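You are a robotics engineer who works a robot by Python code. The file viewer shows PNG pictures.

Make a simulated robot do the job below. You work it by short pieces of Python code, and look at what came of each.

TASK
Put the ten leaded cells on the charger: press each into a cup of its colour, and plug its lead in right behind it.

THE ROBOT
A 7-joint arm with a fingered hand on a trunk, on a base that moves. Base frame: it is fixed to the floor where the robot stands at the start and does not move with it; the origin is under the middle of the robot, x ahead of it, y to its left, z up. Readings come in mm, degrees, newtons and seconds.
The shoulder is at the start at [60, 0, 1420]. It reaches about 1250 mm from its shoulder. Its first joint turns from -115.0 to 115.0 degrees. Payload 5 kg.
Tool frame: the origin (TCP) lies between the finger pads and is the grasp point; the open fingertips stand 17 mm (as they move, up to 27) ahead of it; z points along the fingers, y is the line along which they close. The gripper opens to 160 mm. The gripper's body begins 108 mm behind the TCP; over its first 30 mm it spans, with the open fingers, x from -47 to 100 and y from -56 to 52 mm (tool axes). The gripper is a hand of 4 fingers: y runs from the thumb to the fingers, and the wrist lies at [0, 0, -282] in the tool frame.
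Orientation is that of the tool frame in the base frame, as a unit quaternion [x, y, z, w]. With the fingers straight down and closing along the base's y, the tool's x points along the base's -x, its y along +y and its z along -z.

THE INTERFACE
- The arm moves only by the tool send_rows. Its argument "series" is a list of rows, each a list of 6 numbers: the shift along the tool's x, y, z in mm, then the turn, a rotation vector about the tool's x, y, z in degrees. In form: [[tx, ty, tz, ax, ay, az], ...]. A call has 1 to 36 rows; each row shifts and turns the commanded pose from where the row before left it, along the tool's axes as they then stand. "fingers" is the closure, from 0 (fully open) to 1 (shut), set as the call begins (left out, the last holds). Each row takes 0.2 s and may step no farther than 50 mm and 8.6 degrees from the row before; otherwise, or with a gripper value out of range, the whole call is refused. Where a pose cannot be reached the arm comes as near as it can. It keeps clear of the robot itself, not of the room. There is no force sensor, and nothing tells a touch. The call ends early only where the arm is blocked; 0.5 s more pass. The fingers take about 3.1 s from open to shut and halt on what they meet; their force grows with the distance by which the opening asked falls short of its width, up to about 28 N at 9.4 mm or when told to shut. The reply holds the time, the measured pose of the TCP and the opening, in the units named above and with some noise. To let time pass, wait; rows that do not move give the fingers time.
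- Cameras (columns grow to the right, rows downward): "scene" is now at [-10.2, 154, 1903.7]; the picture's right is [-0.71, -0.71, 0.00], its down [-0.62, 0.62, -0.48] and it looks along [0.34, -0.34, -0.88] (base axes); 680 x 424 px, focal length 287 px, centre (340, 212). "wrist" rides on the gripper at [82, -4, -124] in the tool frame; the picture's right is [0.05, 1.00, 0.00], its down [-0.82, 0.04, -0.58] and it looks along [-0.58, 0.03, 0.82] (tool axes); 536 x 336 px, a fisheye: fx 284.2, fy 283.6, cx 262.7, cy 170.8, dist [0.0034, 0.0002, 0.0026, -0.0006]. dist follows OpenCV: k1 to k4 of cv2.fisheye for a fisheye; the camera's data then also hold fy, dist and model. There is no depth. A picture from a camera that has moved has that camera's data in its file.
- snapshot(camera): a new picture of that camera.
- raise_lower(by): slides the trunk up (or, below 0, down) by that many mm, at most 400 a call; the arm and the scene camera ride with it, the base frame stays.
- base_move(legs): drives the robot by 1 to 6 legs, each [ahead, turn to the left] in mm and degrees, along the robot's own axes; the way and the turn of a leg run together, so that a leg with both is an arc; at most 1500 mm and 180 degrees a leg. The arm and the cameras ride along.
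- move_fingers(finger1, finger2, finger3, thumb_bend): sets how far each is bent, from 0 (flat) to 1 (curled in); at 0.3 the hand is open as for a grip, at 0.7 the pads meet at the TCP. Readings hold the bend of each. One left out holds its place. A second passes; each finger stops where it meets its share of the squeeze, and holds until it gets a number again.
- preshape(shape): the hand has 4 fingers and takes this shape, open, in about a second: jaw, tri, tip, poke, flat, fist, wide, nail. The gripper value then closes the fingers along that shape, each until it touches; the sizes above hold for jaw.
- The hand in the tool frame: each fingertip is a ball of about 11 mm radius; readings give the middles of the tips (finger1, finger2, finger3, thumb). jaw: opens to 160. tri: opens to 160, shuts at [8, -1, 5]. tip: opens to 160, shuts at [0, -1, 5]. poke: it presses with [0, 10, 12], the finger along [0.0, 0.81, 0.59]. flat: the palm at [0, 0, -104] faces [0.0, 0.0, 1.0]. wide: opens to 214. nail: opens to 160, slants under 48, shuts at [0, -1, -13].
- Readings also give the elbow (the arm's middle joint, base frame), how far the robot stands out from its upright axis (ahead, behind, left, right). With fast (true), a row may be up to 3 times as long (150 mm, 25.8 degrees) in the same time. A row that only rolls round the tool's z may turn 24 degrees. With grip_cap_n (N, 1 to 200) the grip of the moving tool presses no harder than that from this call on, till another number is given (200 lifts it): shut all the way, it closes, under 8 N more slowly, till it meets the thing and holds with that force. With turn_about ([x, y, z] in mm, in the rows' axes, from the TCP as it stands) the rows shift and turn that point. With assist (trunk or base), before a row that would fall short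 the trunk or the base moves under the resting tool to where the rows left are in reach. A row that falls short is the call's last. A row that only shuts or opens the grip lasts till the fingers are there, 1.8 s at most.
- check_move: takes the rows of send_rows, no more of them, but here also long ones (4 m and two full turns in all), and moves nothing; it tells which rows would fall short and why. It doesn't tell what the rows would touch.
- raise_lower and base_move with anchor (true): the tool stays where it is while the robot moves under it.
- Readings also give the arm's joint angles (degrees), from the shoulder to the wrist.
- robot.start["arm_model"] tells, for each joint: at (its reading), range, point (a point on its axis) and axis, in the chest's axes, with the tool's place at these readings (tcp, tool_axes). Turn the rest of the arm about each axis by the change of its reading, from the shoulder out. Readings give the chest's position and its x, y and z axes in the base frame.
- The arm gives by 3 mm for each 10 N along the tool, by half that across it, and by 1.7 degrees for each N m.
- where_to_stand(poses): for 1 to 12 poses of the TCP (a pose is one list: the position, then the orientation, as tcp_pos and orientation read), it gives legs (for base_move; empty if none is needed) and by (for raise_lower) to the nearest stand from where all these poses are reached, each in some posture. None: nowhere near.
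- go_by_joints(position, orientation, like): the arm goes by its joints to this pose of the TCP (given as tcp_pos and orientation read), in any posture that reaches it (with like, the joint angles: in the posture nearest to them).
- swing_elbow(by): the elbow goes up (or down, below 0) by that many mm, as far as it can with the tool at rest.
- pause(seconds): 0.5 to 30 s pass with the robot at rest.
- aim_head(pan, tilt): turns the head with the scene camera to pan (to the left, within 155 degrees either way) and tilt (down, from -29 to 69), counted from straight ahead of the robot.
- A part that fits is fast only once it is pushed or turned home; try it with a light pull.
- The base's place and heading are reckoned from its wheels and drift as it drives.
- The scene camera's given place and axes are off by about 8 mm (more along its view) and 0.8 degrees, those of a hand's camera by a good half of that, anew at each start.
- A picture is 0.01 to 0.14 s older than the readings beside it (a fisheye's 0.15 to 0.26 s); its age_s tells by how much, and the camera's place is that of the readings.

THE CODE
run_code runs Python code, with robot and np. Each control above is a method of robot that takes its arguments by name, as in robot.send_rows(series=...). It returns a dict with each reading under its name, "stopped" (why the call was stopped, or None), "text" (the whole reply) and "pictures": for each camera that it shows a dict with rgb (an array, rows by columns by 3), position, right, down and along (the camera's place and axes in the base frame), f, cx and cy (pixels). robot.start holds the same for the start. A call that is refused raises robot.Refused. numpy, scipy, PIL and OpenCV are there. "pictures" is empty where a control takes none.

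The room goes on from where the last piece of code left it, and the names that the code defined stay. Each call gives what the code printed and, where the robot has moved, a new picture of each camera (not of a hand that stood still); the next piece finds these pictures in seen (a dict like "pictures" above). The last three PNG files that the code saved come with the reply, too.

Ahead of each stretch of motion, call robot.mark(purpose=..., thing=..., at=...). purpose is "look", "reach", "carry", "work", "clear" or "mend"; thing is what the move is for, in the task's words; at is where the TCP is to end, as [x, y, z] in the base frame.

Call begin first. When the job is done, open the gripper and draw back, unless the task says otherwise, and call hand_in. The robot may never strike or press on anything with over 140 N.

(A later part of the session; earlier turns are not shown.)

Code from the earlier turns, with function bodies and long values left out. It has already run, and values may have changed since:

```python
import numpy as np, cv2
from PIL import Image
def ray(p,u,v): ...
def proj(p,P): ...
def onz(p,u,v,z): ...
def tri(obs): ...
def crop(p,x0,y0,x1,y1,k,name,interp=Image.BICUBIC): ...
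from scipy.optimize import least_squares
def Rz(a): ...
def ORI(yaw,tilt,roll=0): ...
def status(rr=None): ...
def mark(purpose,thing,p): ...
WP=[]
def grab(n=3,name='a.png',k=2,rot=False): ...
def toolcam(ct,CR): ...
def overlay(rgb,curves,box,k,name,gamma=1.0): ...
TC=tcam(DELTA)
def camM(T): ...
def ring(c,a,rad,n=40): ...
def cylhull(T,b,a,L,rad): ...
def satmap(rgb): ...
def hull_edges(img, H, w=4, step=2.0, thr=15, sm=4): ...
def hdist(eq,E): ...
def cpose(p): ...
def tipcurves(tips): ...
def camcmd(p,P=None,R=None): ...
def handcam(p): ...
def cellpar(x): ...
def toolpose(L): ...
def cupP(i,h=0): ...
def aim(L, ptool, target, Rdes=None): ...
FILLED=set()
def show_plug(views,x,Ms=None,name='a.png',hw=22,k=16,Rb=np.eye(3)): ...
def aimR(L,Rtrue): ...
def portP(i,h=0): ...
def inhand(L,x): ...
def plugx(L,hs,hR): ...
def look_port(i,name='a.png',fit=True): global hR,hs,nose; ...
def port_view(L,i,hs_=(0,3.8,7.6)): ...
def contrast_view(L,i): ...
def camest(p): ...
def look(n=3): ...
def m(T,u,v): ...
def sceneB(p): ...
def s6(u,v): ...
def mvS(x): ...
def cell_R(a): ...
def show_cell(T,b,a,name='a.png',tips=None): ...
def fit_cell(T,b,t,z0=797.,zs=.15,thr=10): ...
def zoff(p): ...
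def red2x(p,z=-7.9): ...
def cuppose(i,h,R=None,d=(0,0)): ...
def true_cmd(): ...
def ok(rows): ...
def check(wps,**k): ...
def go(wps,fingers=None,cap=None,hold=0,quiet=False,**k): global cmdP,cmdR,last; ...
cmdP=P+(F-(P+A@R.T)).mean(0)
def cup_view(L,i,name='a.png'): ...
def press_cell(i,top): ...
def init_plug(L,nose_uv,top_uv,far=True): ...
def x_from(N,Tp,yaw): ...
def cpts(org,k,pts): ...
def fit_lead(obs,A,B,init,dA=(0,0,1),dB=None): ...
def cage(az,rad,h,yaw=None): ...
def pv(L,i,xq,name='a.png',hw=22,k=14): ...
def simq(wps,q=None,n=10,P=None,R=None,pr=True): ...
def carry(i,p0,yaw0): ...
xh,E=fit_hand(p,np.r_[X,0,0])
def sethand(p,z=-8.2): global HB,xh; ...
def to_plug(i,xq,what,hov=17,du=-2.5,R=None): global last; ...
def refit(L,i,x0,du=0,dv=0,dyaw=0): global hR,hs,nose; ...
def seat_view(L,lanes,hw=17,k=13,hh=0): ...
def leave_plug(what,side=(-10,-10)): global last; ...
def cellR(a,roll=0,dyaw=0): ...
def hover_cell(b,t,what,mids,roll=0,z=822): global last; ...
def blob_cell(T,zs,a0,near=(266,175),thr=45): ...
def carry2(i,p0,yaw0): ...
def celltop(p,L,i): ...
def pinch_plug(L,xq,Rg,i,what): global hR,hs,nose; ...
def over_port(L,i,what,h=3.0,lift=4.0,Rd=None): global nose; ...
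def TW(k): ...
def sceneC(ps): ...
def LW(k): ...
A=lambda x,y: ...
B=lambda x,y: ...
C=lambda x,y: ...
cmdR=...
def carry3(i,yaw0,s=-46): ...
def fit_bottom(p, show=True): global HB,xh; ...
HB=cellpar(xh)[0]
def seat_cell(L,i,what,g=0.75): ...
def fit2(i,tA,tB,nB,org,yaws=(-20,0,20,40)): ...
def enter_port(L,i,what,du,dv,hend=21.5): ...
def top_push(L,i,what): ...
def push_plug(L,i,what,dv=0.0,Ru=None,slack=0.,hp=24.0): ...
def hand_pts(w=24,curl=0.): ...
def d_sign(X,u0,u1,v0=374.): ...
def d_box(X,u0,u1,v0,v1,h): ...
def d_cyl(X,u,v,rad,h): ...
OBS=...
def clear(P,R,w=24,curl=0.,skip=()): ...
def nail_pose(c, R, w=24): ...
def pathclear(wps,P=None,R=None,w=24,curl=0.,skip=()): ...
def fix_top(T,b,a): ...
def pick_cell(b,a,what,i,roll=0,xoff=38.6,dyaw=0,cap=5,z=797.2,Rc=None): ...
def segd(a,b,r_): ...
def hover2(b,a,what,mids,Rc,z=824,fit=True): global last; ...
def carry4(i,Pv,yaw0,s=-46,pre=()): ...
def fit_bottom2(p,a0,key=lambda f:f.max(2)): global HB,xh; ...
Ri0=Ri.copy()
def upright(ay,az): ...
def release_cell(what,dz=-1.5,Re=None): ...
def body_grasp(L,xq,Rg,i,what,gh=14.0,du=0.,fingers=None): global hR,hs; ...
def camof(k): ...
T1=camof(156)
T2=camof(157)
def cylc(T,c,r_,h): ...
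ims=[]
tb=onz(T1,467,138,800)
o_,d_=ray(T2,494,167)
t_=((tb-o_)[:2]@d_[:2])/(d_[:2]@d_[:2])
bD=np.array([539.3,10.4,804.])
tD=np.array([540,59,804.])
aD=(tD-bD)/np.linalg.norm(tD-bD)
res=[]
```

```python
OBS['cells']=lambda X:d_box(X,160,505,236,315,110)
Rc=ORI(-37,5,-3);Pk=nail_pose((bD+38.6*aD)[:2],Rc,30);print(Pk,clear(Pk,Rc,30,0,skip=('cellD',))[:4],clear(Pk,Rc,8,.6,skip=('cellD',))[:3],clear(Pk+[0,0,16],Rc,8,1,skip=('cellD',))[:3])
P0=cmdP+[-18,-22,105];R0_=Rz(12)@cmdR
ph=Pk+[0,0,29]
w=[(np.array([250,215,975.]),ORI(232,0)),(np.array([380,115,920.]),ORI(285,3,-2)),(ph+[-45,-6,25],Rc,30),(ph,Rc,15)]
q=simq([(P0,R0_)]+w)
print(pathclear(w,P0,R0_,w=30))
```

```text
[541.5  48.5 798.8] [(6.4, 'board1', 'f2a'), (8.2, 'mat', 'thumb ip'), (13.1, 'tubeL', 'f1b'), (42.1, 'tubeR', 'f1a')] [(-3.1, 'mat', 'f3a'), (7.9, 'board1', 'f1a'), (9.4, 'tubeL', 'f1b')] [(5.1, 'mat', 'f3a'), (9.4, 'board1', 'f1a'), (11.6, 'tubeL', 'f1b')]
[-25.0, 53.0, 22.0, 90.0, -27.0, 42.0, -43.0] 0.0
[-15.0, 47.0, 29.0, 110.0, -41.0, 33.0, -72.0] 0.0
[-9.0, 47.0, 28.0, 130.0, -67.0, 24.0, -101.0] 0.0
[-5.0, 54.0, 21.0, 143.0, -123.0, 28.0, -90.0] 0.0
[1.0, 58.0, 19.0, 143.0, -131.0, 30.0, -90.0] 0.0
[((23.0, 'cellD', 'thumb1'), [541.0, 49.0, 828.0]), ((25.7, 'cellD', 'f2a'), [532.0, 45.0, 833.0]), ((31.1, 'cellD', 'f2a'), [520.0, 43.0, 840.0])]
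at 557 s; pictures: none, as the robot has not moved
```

```python
leave_plug('plug of cell 3')
if check(w):
    mark('reach','blue cell for cup 2',Pk)
    last=robot.preshape(shape='nail')
    go(w,fingers=0.812,hold=2)
    p=grab(name=None);T=camcmd(p);zo=zoff(p);print(zo,p['tips'])
    b0,t0=blob_cell(T,797-zo,aD);b,a,zs=fit_cell(T,b0,t0,797-zo);show_cell(T,b,a,'a.png',p['tips'])
```

```text
21 every row is in reach
t 566.5 stop None tcp [542.3  47.6 825.8] err [ 0.8 -1.  -2. ] rerr [-0.2 -0.4  0.2] w 31.0 q [0.6, 58.4, 18.6, 142.6, -131.9, 29.7, -89.3]
pic 194
-2.8965037584650872 [[29.8, 124.3, -15.2], [0.2, 25.2, -11.7], [-29.7, 124.5, -14.9], [0.9, -28.6, -13.1]]
cell bottom [530.7  11.1 806.9] dir 86.6 surface 799.9 n 135 med 0.20
at 566 s; pictures: scene, wrist, a.png
```

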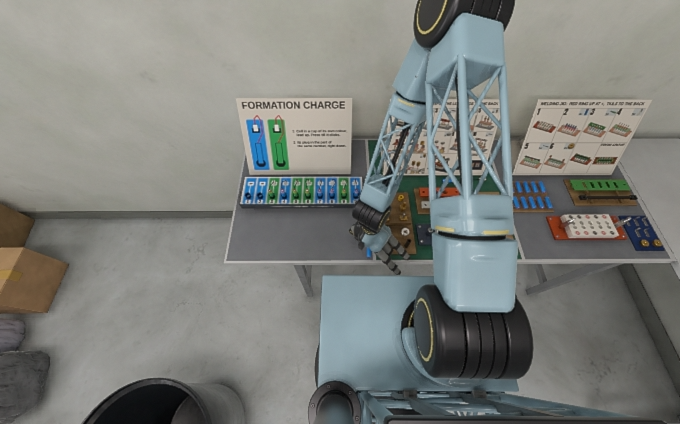

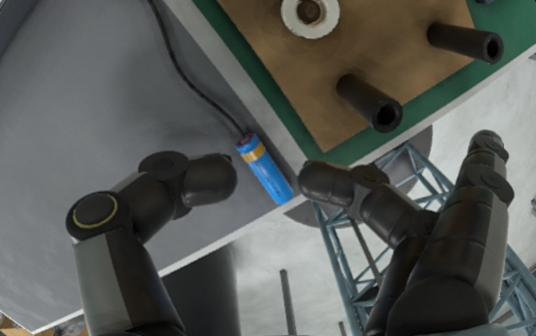

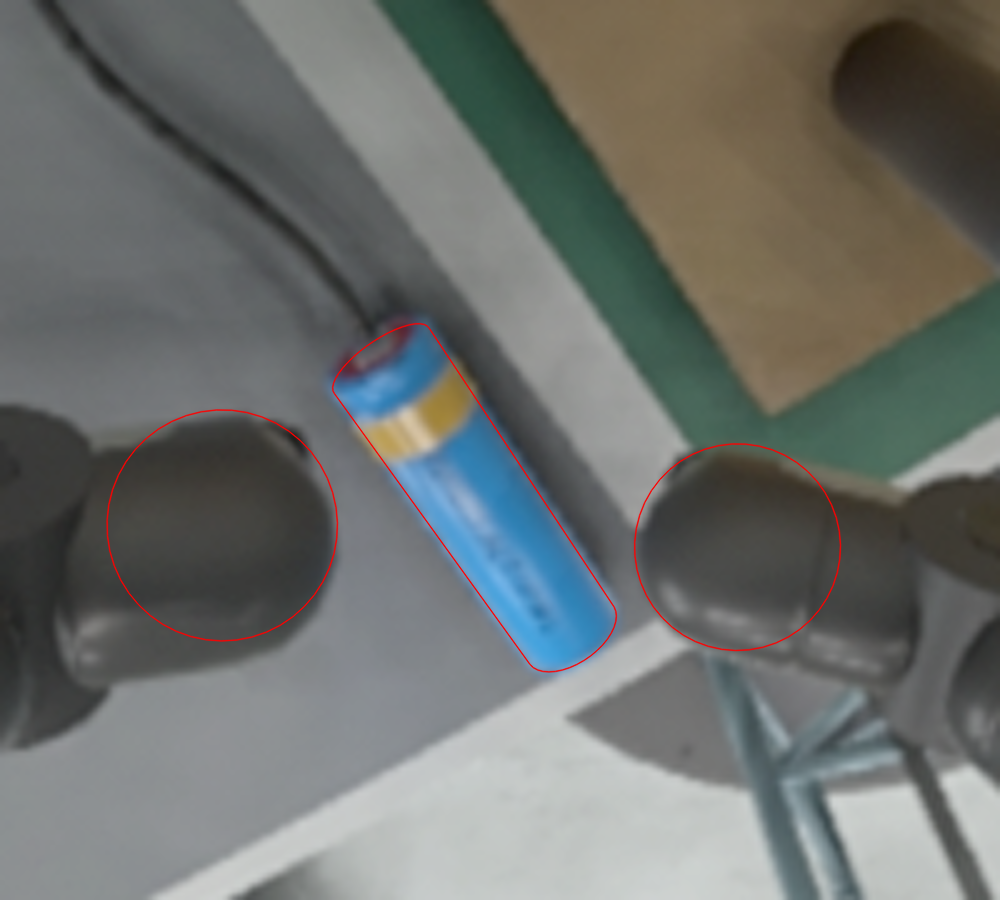

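```python
tb=onz(T,349,86.5,zs+3);o_,d_=ray(T,386,116);t_=((tb-o_)[:2]@d_[:2])/(d_[:2]@d_[:2]);print('tube base',tb,'top',o_+t_*d_-[0,0,zs-797])
print('tubeR',onz(T,436,35,zs+3),'mat edge',onz(T,*cpts((170,70),5,[(500,350)])[0],zs),onz(T,*cpts((170,70),5,[(637,520)])[0],zs),'board',onz(T,*cpts((170,70),5,[(770,415)])[0],zs+3))
X=onz(T,*cpts((170,70),5,[(373,352)])[0],b[2]);print('axial',(X-b)@a-48.6)
sh=np.array([613-tb[0],51-tb[1],0]);print(sh)
for dy in(-37,-34,-31,-28):
    R=ORI(dy,5,-3);P=nail_pose((b+39*a)[:2],R,30)+sh
    print(dy,[[c for c in clear(P+[0,0,h],R,w_,cu,skip=('cellD',)) if c[1] not in('mat','board1')][0] for h,w_,cu in((0,30,0),(0,8,.6),(8,6,1))])
```

```text
tube base [604.5  52.8 802.9] top [604.2  52.6 852. ]
tubeR [674.8  52.9 802.9] mat edge [544.8  49.3 799.9] [546.2  17.2 799.9] board [569.4  22.5 802.9]
axial 1.296311698223093
[ 8.5 -1.8  0. ]
-37 [(13.8, 'tubeL', 'f1b'), (10.0, 'tubeL', 'f1b'), (9.9, 'tubeL', 'f1b')]
-34 [(10.9, 'tubeL', 'f1b'), (6.8, 'tubeL', 'f1b'), (6.6, 'tubeL', 'f1b')]
-31 [(8.3, 'tubeL', 'f1b'), (3.3, 'tubeL', 'f1b'), (3.3, 'tubeL', 'f1b')]
-28 [(5.4, 'tubeL', 'f1b'), (0.1, 'tubeL', 'f1b'), (0.0, 'tubeL', 'f1b')]
at 566 s; pictures: none, as the robot has not moved
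```

```python
Rc=ORI(-35,5,-3);what='blue cell for cup 2'
pk=b+39.2*a-Rc@np.array([0,-1.5,-5]);pk[2]=800.0
mark('reach',what,pk)
go([(pk+[0,0,11],Rc,9),(pk,Rc,4.5)],hold=1)
p=grab(name=None);a_=overlay(p['rgb'],[],(190,90,450,250),4,None,0.7)
go([],fingers=1.0,cap=5,hold=8)
print(last['fingertips'])
mark('carry',what,cuppose(2,0)[0])
go([(pk+[-2,0,14],Rc,6)],quiet=True)
go([(pk+[-25,2,40],Rc,13)],cap=22,hold=2)
p=grab(name=None);print(p['tips'],last['width']);sethand(p)
Image.fromarray(a_).save('b.png')
overlay(p['rgb'],[cylhull(TC,*cellpar(xh))[0]]+tipcurves(p['tips']),(190,90,350,250),6,'a.png',0.7);
```

```text
t 568.0 stop None tcp [534.9  48.  798. ] err [ 0.2 -1.6 -2. ] rerr [0.1 0.1 0.2] w 31.2 q [0.4, 62.6, 18.8, 140.6, -134.7, 32.0, -88.8]
pic 195
t 570.8 stop None tcp [535.2  46.6 799.7] err [ 0.5 -3.  -0.3] rerr [-0.2 -0.5  0.2] w 10.7 q [-0.5, 62.4, 18.4, 140.5, -133.6, 31.7, -89.1]
[[29.8, 105.5, -0.6], [0.1, 12.1, -11.3], [-30.1, 100.8, 2.2], [-0.1, -19.5, -15.1]]
t 573.3 stop None tcp [509.8  47.8 836. ] err [ 0.1 -3.9 -4. ] rerr [-0.2 -0.3  0.2] w 3.0 q [-4.4, 56.5, 19.3, 142.0, -127.2, 28.0, -90.4]
pic 196
[[29.9, 101.1, 1.9], [0.2, 11.3, -10.1], [-30.1, 100.8, 2.2], [-0.2, -17.5, -13.9]] 3.0
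HB [-32.7  -2.9  -8.2]
at 573 s; pictures: scene, wrist, b.png, a.png
```

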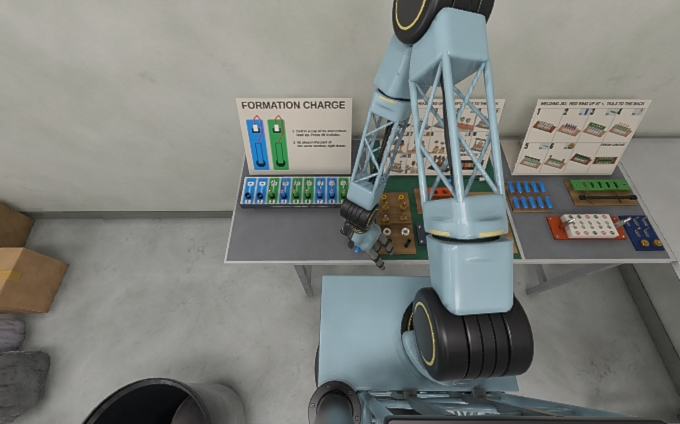

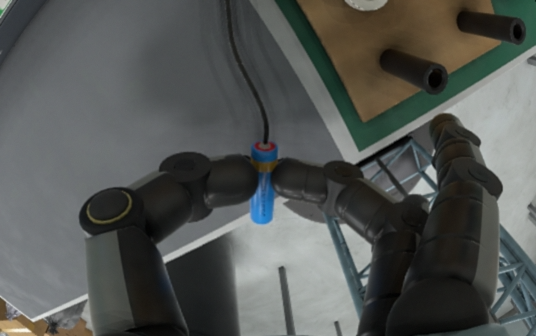

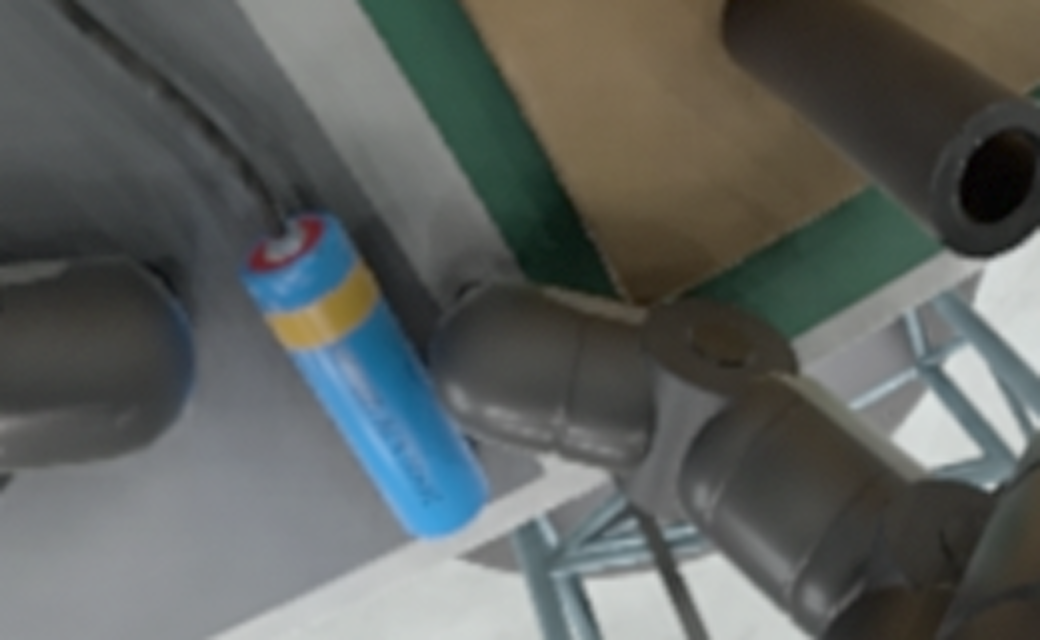

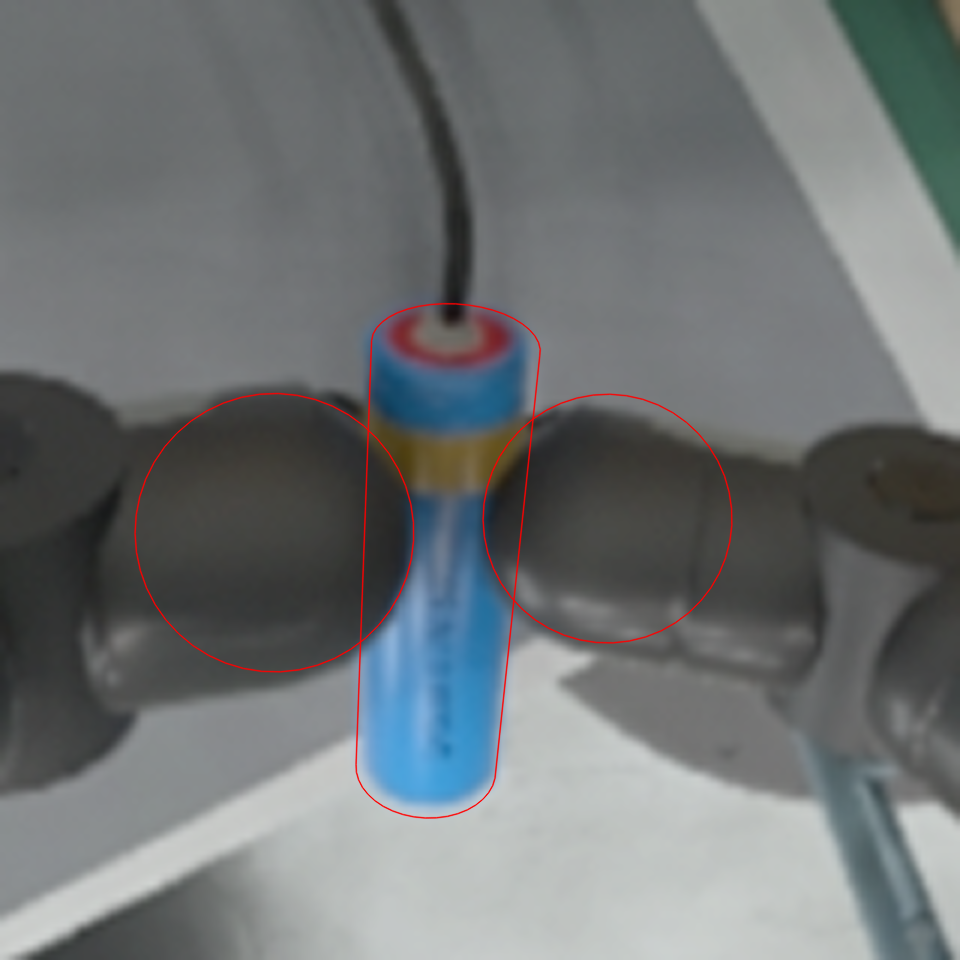

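```python
Th=handcam(p);img=satmap(p['rgb'])
for z0 in(-8.2,-6.5,-5,-3.5):
    X=red2x(p,z0);x=np.r_[X+[0,0.3,0],0,0]
    for w_ in(3,2,1.5):
        E=hull_edges(img,cylhull(Th,*cellpar(x))[0],w=w_,step=1.0,thr=8);E=E[(E[:,1]>198)|(E[:,1]<160)]
        g=lambda y:np.r_[hdist(cylhull(Th,*cellpar(np.r_[x[:3],y]))[1],E)/.6,y/6]
        o=least_squares(g,x[3:],loss='cauchy');x[3:]=o.x
    print(z0,np.round(x,1),len(E),round(o.cost,1),np.round(cellpar(x)[0],1))
ims=[crop(WP[k],215,120,315,240,6,None,Image.LANCZOS) for k in(179,157,196)]
print(type(ims[0]))
Image.fromarray(np.hstack([np.array(Image.fromarray(WP[k]['rgb'][125:240,225:305]).resize((560,805),Image.LANCZOS)) for k in(179,157,196)])).save('a.png')
print(last['bend'],last['text'])
```

```text
-8.2 [15.9 -3.1 -8.2 -0.4 -2.4] 75 14.6 [-33.1  -2.8  -6.2]
-6.5 [14.9 -3.1 -6.5 -0.4 -1.4] 79 13.5 [-34.1  -2.8  -5.3]
-5 [14.  -3.  -5.  -0.4 -0.5] 79 11.0 [-35.   -2.7  -4.6]
-3.5 [13.1 -3.  -3.5 -0.4  0.4] 91 16.5 [-35.9  -2.7  -3.8]
Traceback (most recent call last):
  File "code246", line 9, in <module>
    ims=[crop(WP[k],215,120,315,240,6,None,Image.LANCZOS) for k in(179,157,196)]
         ~~~~^^^^^^^^^^^^^^^^^^^^^^^^^^^^^^^^^^^^^^^^^^^^
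  File "code2", line 35, in crop
    Image.fromarray(im[y0:y1,x0:x1]).resize(((x1-x0)*k,(y1-y0)*k),interp).save(name)
    ~~~~~~~~~~~~~~~~~~~~~~~~~~~~~~~~~~~~~~~~~~~~~~~~~~~~~~~~~~~~~~~~~~~~~~~~~~^^^^^^
ValueError: unknown file extension:
at 573 s; pictures: none, as the robot has not moved
```

```python
Rs_=ORI(-25,0,-8);ps_=np.array([435,56,802.3])
print(clear(ps_+[6,0,-3],Rs_,6,.8,skip=('cellD',))[:3])
del OBS['cellD']
mark('mend','blue cell for cup 2, weak pinch',ps_)
go([(np.array([460,54,828.]),ORI(-29,2,-7),22),(ps_+[2,0,8],Rs_,12),(ps_,Rs_,4)],hold=1)
go([],fingers=0.85,cap=200,hold=4,quiet=True)
go([(ps_+[0,0,2],ORI(-25,0,-1))],hold=2,rstep=4)
p=grab(name=None);T=camcmd(p);zo=zoff(p);print(zo,p['tips'])
a0=Rs_[:,0]*[1,1,0];a0/=np.linalg.norm(a0);t0=np.r_[ps_[:2],807]+14*a0
b,a,zs=fit_cell(T,t0-48.6*a0,t0,800.5);show_cell(T,b,a,'a.png',p['tips'])
```

```text
[(4.9, 'mat', 'f1a'), (21.6, 'board1', 'f1a'), (51.2, 'tubeL', 'f1a')]
t 575.1 stop None tcp [434.4  52.6 801.6] err [-0.6 -3.4 -0.7] rerr [ 0.2 -0.   0.1] w 4.2 q [-25.1, 58.1, 8.6, 131.7, -103.6, 12.5, -111.5]
t 578.7 stop None tcp [433.2  52.9 801.4] err [-1.8 -3.1 -2.9] rerr [-0.  -0.2  0.4] w 25.7 q [-11.0, 60.4, 19.2, 135.2, -126.3, 21.9, -97.1]
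pic 197
-3.267800354571591 [[29.6, 123.8, -14.6], [-0.4, 22.5, -11.1], [-29.2, 125.6, -14.6], [0.3, -28.2, -11.9]]
cell bottom [416.2  22.7 807.5] dir 65.4 surface 800.5 n 144 med 0.29
at 579 s; pictures: scene, wrist, a.png
```

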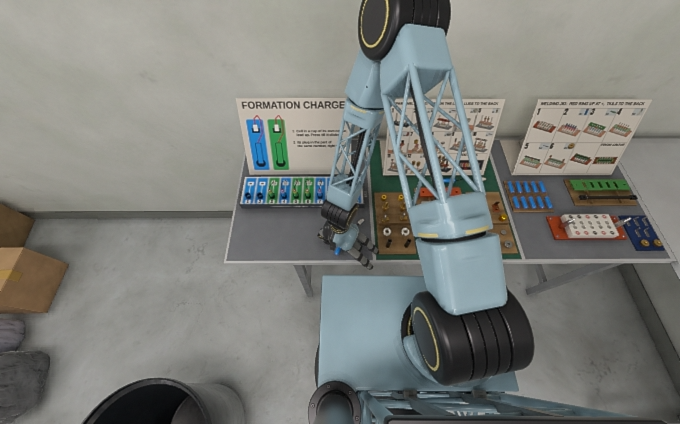

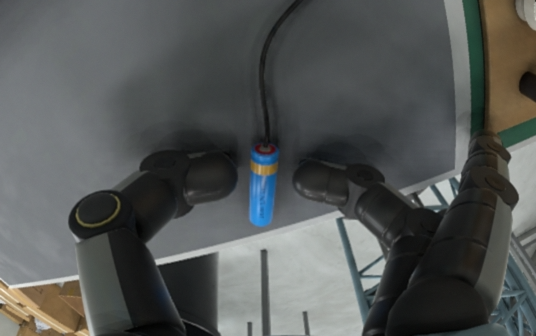

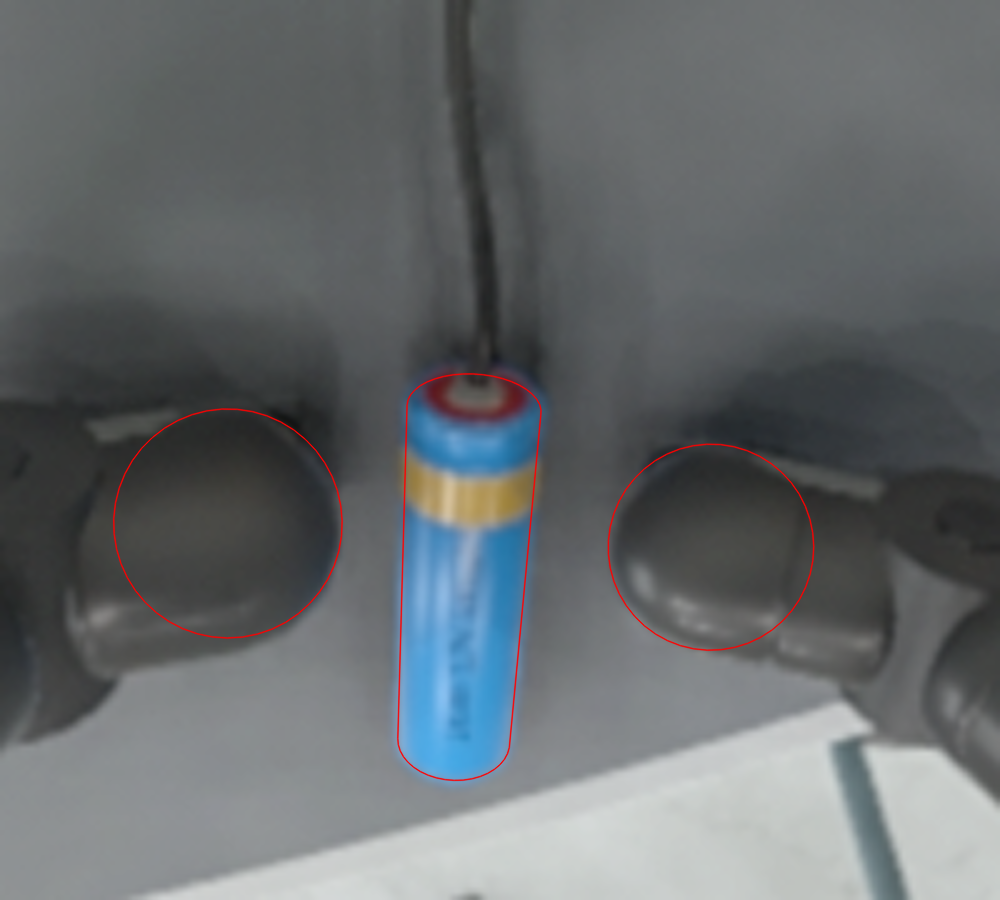

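```python
status();print(b,a)
X=onz(T,*cpts((170,70),5,[(476,396)])[0],b[2]);d_=(X-b)@a-48.6;print('axial',d_);b=b+a*d_
pk,Rc,p=pick_cell(b,a,'blue cell for cup 2',2,roll=-1,z=797.2)
```

```text
t 578.7 stop None tcp [433.2  52.9 801.4] err [-1.8 -3.1 -2.9] rerr [-0.  -0.2  0.4] w 25.7 q [-11.0, 60.4, 19.2, 135.2, -126.3, 21.9, -97.1]
[416.2  22.7 807.5] [0.4 0.9 0. ]
axial 1.3399640849974759
t 579.8 stop None tcp [432.9  54.2 796.2] err [-1.2 -4.3 -1. ] rerr [0.1 0.1 0. ] w 23.8 q [-10.6, 61.1, 19.3, 134.7, -126.9, 22.1, -97.0]
t 581.7 stop None tcp [434.2  54.1 797.4] err [ 0.2 -4.4  0.2] rerr [-0.1 -0.7 -0.1] w 12.8 q [-12.0, 60.7, 18.5, 134.5, -125.2, 21.5, -97.6]
[[30.8, 117.2, -7.3], [0.2, 14.4, -12.8], [-29.9, 101.0, 1.6], [-0.4, -18.3, -15.7]]
t 584.1 stop None tcp [433.2  56.3 835.7] err [-0.9 -5.2 -3.5] rerr [-0.1 -0.1 -0.2] w 6.9 q [-13.5, 54.7, 17.1, 136.9, -121.9, 17.4, -99.6]
pic 198
[[30.7, 95.1, 4.4], [-0.9, 12.8, -13.5], [-30.3, 94.6, 4.7], [0.2, -15.7, -15.8]] 6.9
HB [-36.9  -1.3  -8.2]
at 584 s; pictures: scene, wrist, a.png
```

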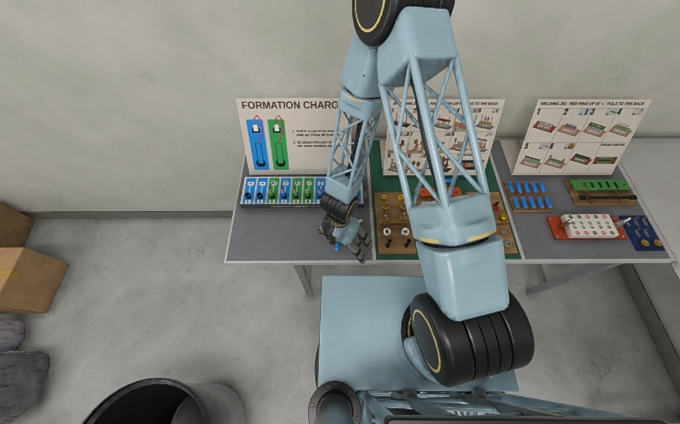

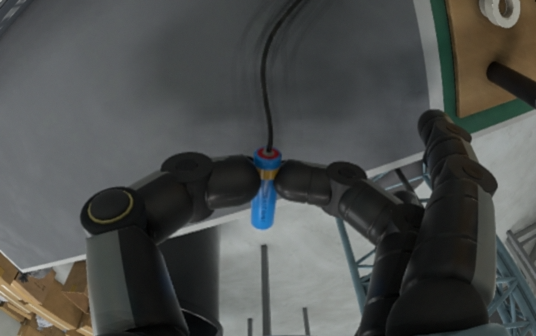

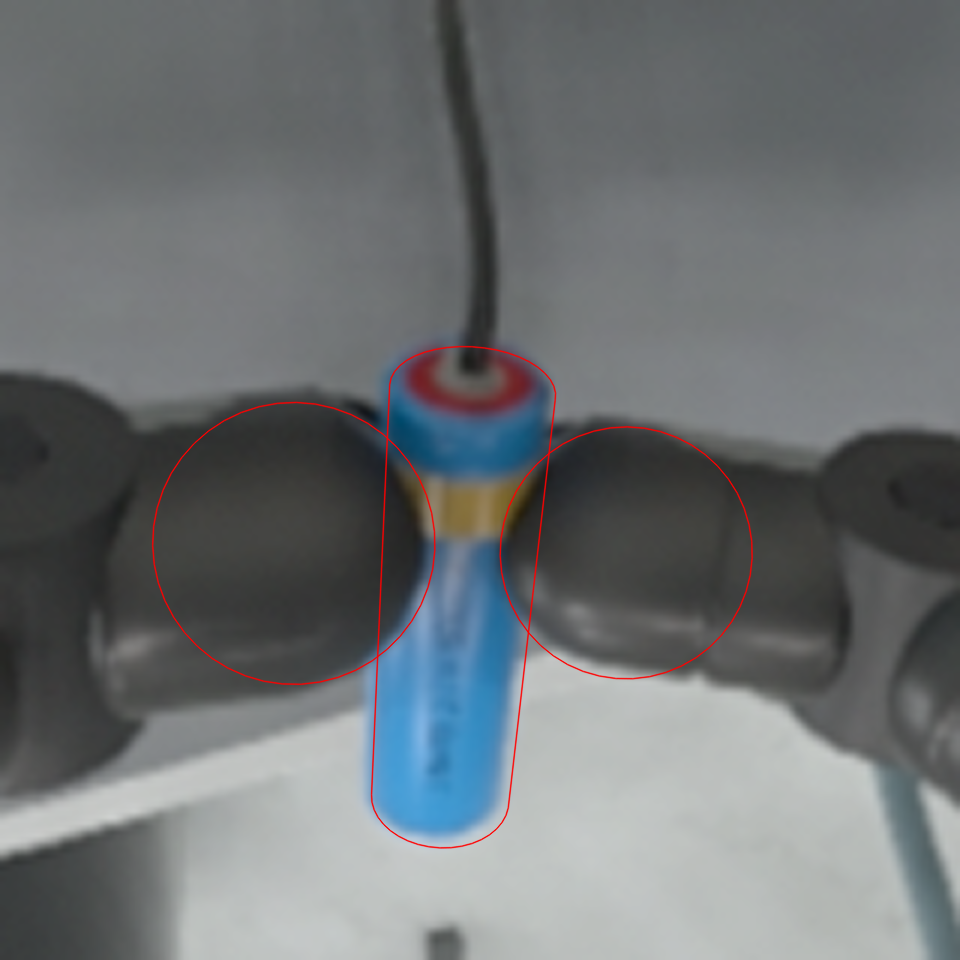

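```python
cw=carry4(2,(190,65,845),-12,-48,pre=[(np.array([330,60,875.]),ORI(-18,15,-5))]);cw[1]=(cw[1][0],ORI(-7,12,-17))
q=simq(cw+[cuppose(2,-5)])
print(pathclear(cw,w=6,curl=1))
if check(cw+[cuppose(2,-5)]) and q[2]>-25:
    mark('carry','blue cell to cup 2',cw[-1][0])
    go(cw,hold=2)
    p,L=look();sethand(p);cup_view(L,2)
```

```text
[-36.0, 50.0, 16.0, 133.0, -98.0, 29.0, -108.0] 0.0
[-36.0, 57.0, 30.0, 108.0, -62.0, 51.0, -153.0] 0.0
[-44.0, 62.0, 27.0, 89.0, -55.0, 81.0, -167.0] 0.0
[-55.0, 68.0, 14.0, 81.0, -65.0, 90.0, -146.0] 0.0
[-63.0, 77.0, 4.0, 76.0, -75.0, 92.0, -124.0] 0.0
[-66.0, 85.0, 0.0, 70.0, -77.0, 96.0, -115.0] 0.0
[-66.0, 91.0, 0.0, 63.0, -77.0, 96.0, -115.0] 0.0
[((13.9, 'cells', 'f2a'), [132.0, 253.0, 917.0]), ((30.8, 'cells', 'f2a'), [132.0, 251.0, 939.0]), ((42.2, 'mat', 'f3a'), [398.0, 60.0, 853.0])]
21 every row is in reach
t 588.7 stop None tcp [131.  247.4 911.5] err [-1.3 -5.3 -5. ] rerr [-0.2  0.   0.3] w 6.1 q [-65.6, 85.0, 0.9, 69.8, -77.4, 96.7, -114.5]
pic 199
locate n 447 inl 408 med 0.19 x [0.03, -0.38, 0.93, -0.0, 0.34, 0.19]
HB [-36.1  -1.3  -8.2]
bottom rel cup [-1.  -5.6 41.1] axis [0.006, 0.0, 1.0] tips [0.1, 11.5, -12.4] [0.2, -15.7, -15.8]
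at 590 s; pictures: scene, wrist, a.png
```

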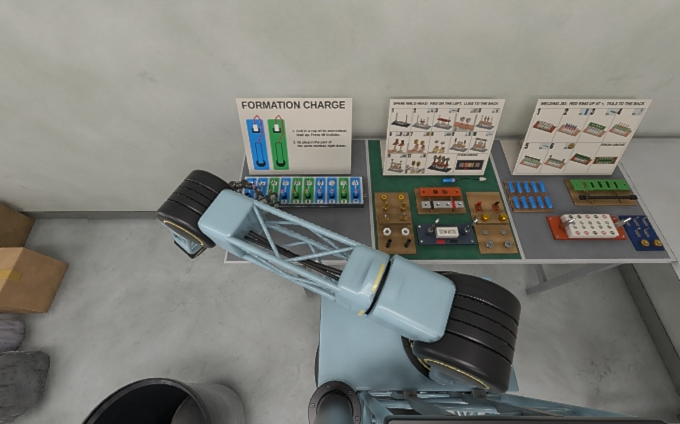

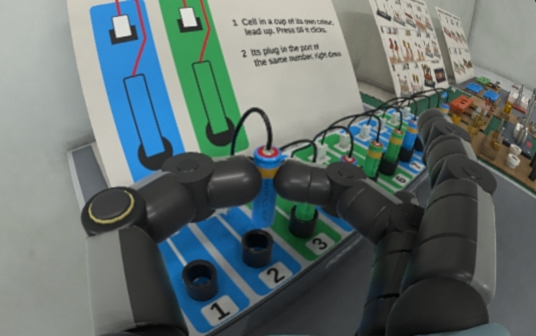

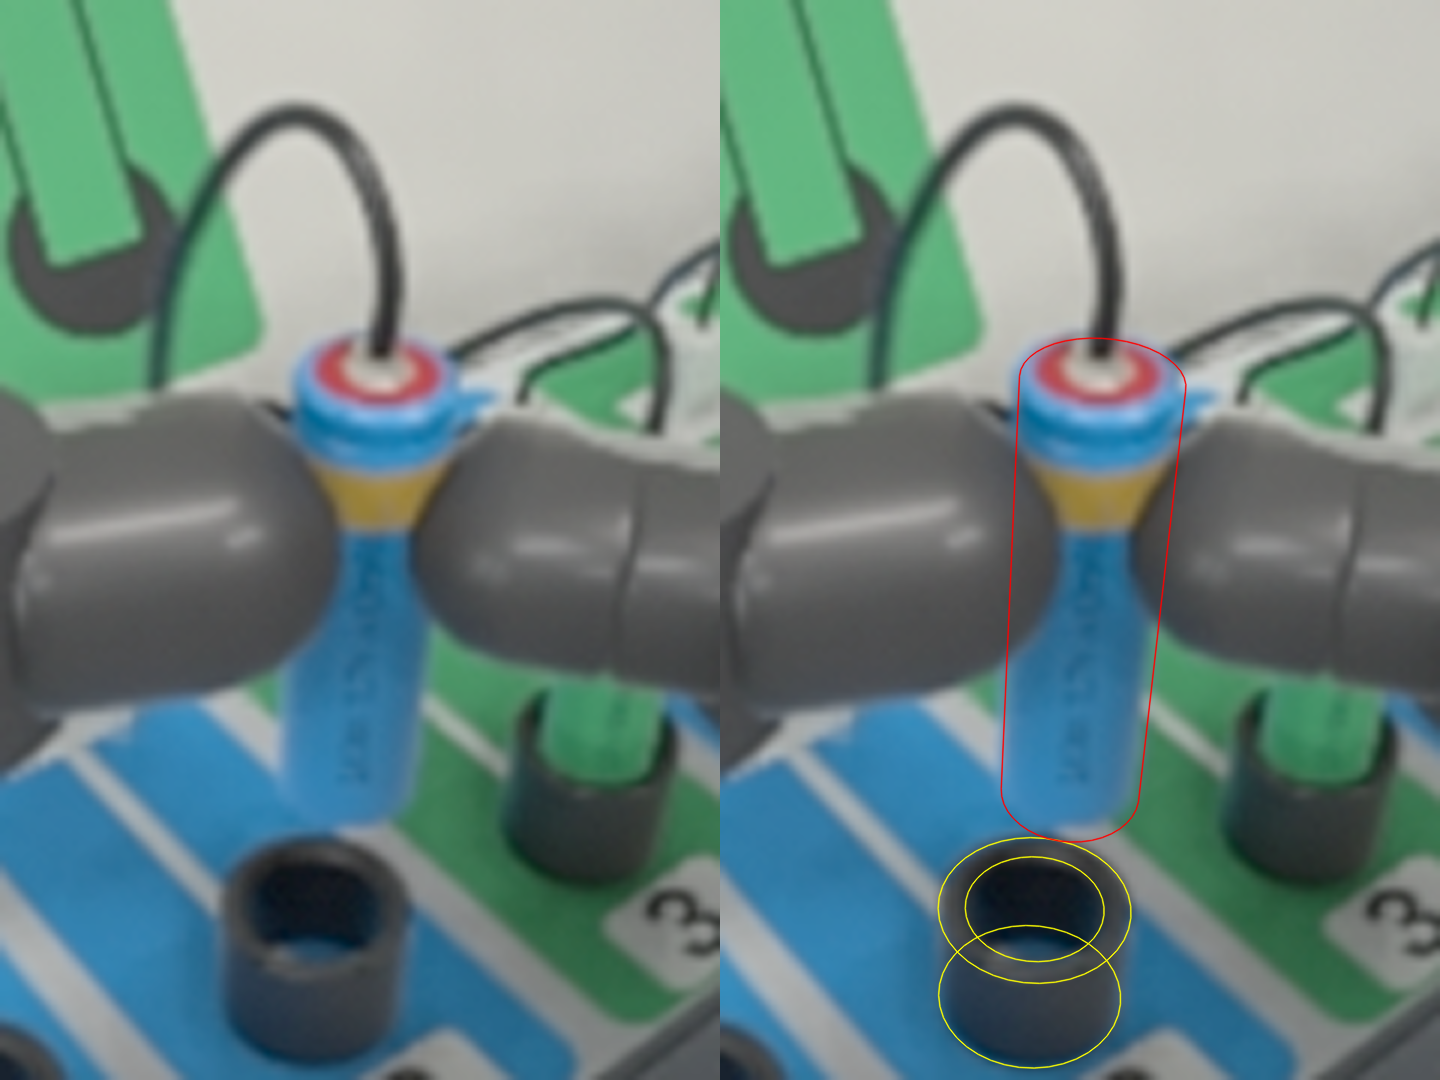

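```python
Ri=Rz(-1)@Ri0
print(clear(*cuppose(2,-1.5),w=6,curl=1)[:3])
go([aim(L,HB+[0,-0.3,1.3],cupP(2,20.5)+[0,-1,0],Ri)+(12,)],hold=2)
p,L=look();fit_bottom2(p,np.array([0.3,-1.6]));cup_view(L,2);
```

```text
[(1.4, 'charger', 'f3a'), (12.4, 'cells', 'f2a'), (17.2, 'mat', 'wrist')]
t 590.8 stop None tcp [131.8 251.9 891.7] err [-0.9 -4.1 -4.3] rerr [-0.2  0.   0.2] w 6.1 q [-65.3, 87.7, 0.7, 66.0, -76.7, 97.1, -115.5]
pic 200
locate n 412 inl 370 med 0.19 x [-0.32, -1.13, 1.14, -0.15, 0.33, 0.07]
HB [-36.5  -2.   -6.5] ang [ 0.8 -1.9] n 57
bottom rel cup [ 0.2 -0.1 21. ] axis [0.006, 0.003, 1.0] tips [0.1, 11.5, -12.4] [0.2, -15.7, -15.8]
at 591 s; pictures: scene, wrist, a.png
```

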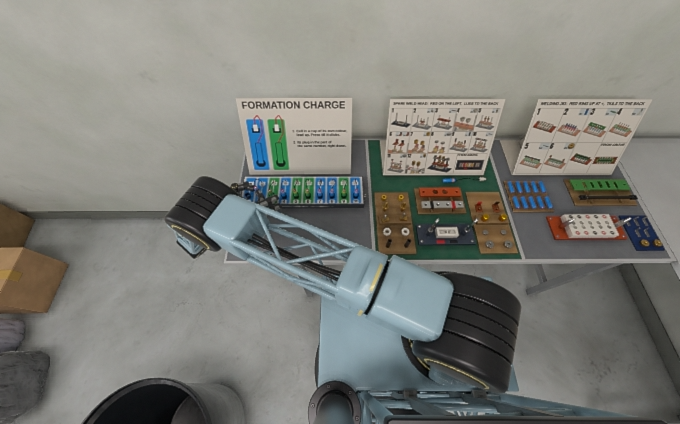

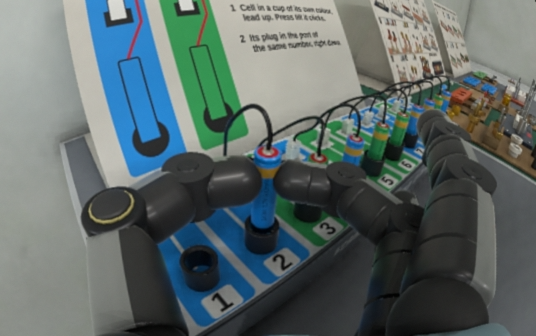

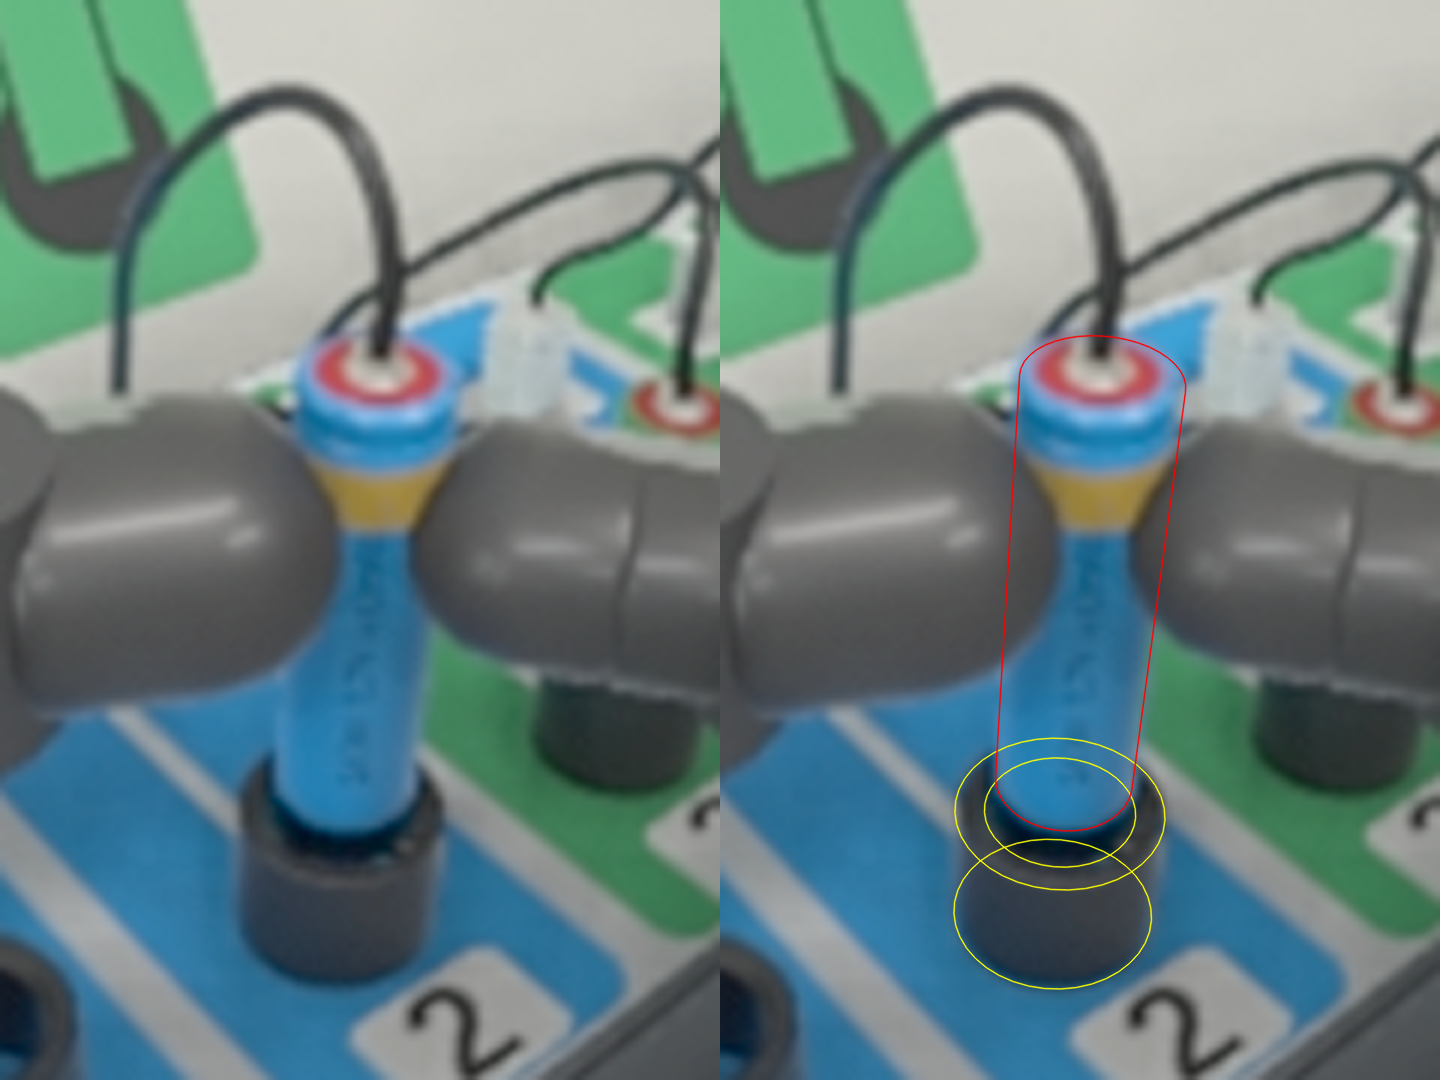

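```python
def seat_cell(L,i,what,zfree,g=0.75):
    P,R=toolpose(L);e=(P+R@HB-cupP(i))*[1,1,0]*(1-g)
    w=aim(L,HB,cupP(i,18.5)+e,Ri);w2=aim(L,HB,cupP(i,11)+e,Ri)
    mark('work',what,w2[0]+[0,0,-11])
    go([w+(2,),w2+(3,)],hold=1,quiet=True)
    p,L=look();t=celltop(p,L,i);a=cup_view(L,i,None)
    if not(t[2]<63.5) or np.hypot(*t[:2])>1.8:
        Image.fromarray(a).save('a.png');print('NOT ENTERED?');return p,L,t
    go([(cmdP+[0,0,-(t[2]-48.6)-3.5],cmdR,3.5)],hold=1)
    p,L=look();t1=celltop(p,L,i);a=cup_view(L,i,None);h1=toolpose(L)[0][2];dz=zoff(p)
    if not(t1[2]<49.9):
        Image.fromarray(a).save('a.png');print('NOT HOME?');return p,L,t1
    go([(cmdP+[0,0,dz-zfree+2.5],cmdR,3)],hold=1)
    p,L=look();t2=celltop(p,L,i);b=cup_view(L,i,None);print('hand rose',round(toolpose(L)[0][2]-h1,1),zoff(p))
    Image.fromarray(np.hstack([a[:,:720],b[:,:720]])).save('a.png')
    return p,L,t2
p,L,t=seat_cell(L,2,'blue cell into cup 2',zoff(p))
```

```text
pic 201
locate n 403 inl 363 med 0.19 x [0.9, -1.74, 1.05, -0.09, 0.34, 0.09]
red [267.9 152.5] top rel cup [ 0.6 -0.6 59.9]
bottom rel cup [ 0.1 -0.1 11.6] axis [0.006, 0.002, 1.0] tips [-0.1, 12.0, -12.4] [0.2, -15.7, -15.8]
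t 593.9 stop None tcp [131.  252.5 869.6] err [-1.6 -3.5 -1.5] rerr [-0.2  0.1  0.1] w 6.0 q [-65.5, 90.5, 0.5, 62.8, -76.6, 97.0, -115.9]
pic 202
locate n 393 inl 344 med 0.19 x [-0.25, -1.25, 0.8, -0.11, 0.37, -0.0]
red [267.9 151.5] top rel cup [ 0.1 -0.1 48.4]
bottom rel cup [-0.2  0.5 -0.6] axis [0.006, 0.002, 1.0] tips [0.5, 13.0, -11.5] [0.2, -15.7, -15.8]
t 595.0 stop None tcp [132.1 252.6 870.4] err [-0.6 -3.5 -6.8] rerr [-0.1 -0.1  0.2] w 5.6 q [-65.0, 90.4, 1.3, 63.1, -77.4, 97.5, -115.6]
pic 203
locate n 399 inl 346 med 0.20 x [-0.79, -1.32, 0.59, -0.26, 0.27, 0.0]
red [268.1 152.1] top rel cup [ 0.3 -0.3 48.2]
bottom rel cup [ 0.1  0.4 -0.7] axis [0.005, 0.004, 1.0] tips [0.5, 13.0, -11.5] [0.2, -15.7, -15.8]
hand rose -0.0 -7.354637237451811
at 595 s; pictures: scene, wrist, a.png
```

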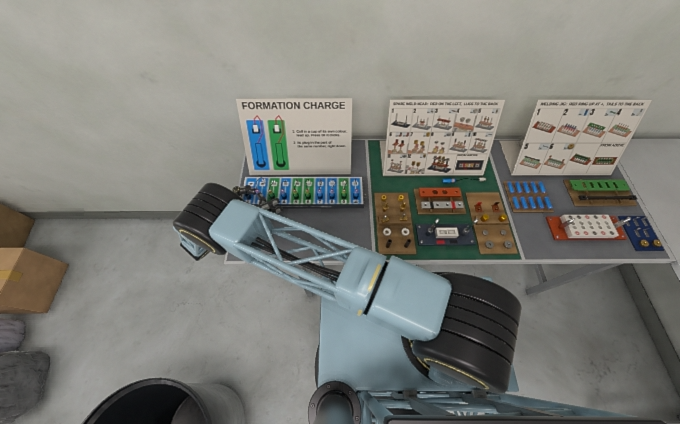

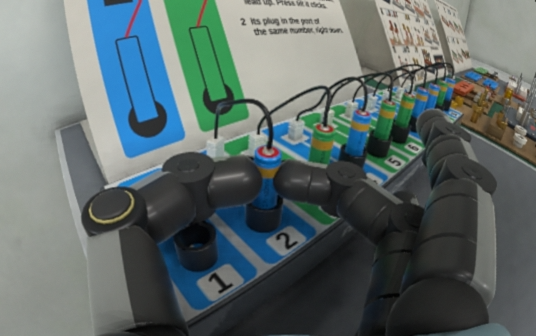

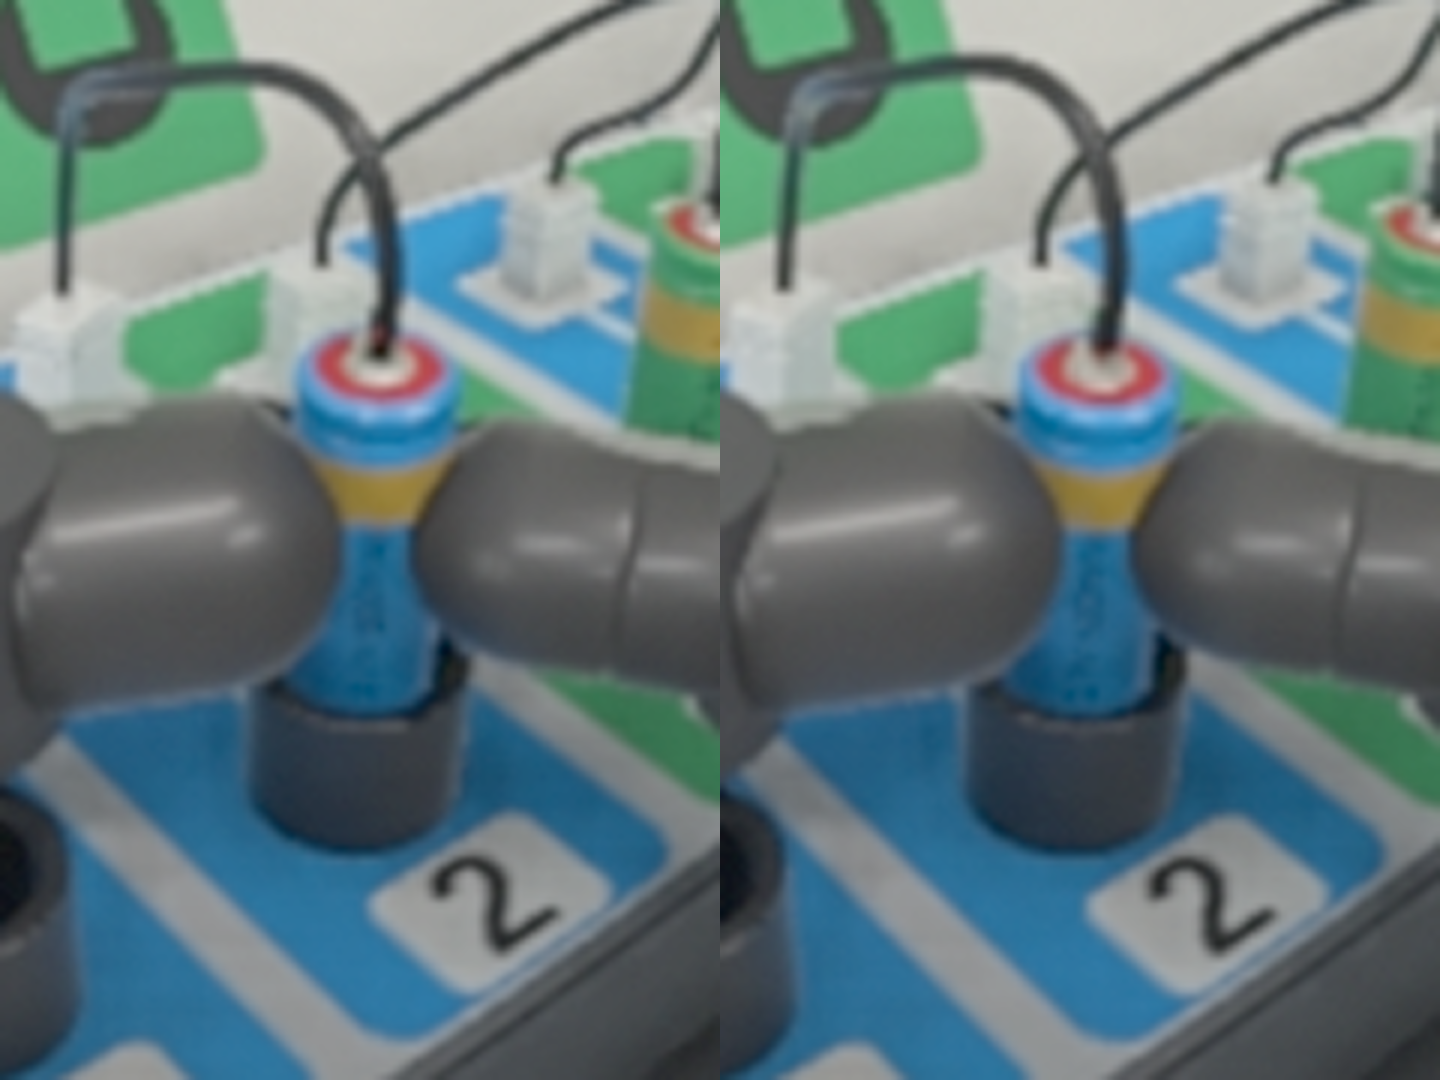

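```python
LA=L;FILLED.add(2);Ri=Ri0.copy()
p,L=release_cell('blue cell in cup 2',-2.5,ORI(-47,60));LB=L
```

```text
t 598.2 stop None tcp [106.1 225.5 935.2] err [-1.5 -1.9 -3.5] rerr [ 0.  -0.2  0.2] w 32.2 q [-56.1, 71.1, 14.5, 77.4, -68.6, 83.7, -117.2]
pic 204
locate n 775 inl 738 med 0.10 x [0.1, -2.61, -0.27, 0.02, -0.03, 0.01]
crop origin 167 75 k 10
at 598 s; pictures: scene, wrist, a.png
```

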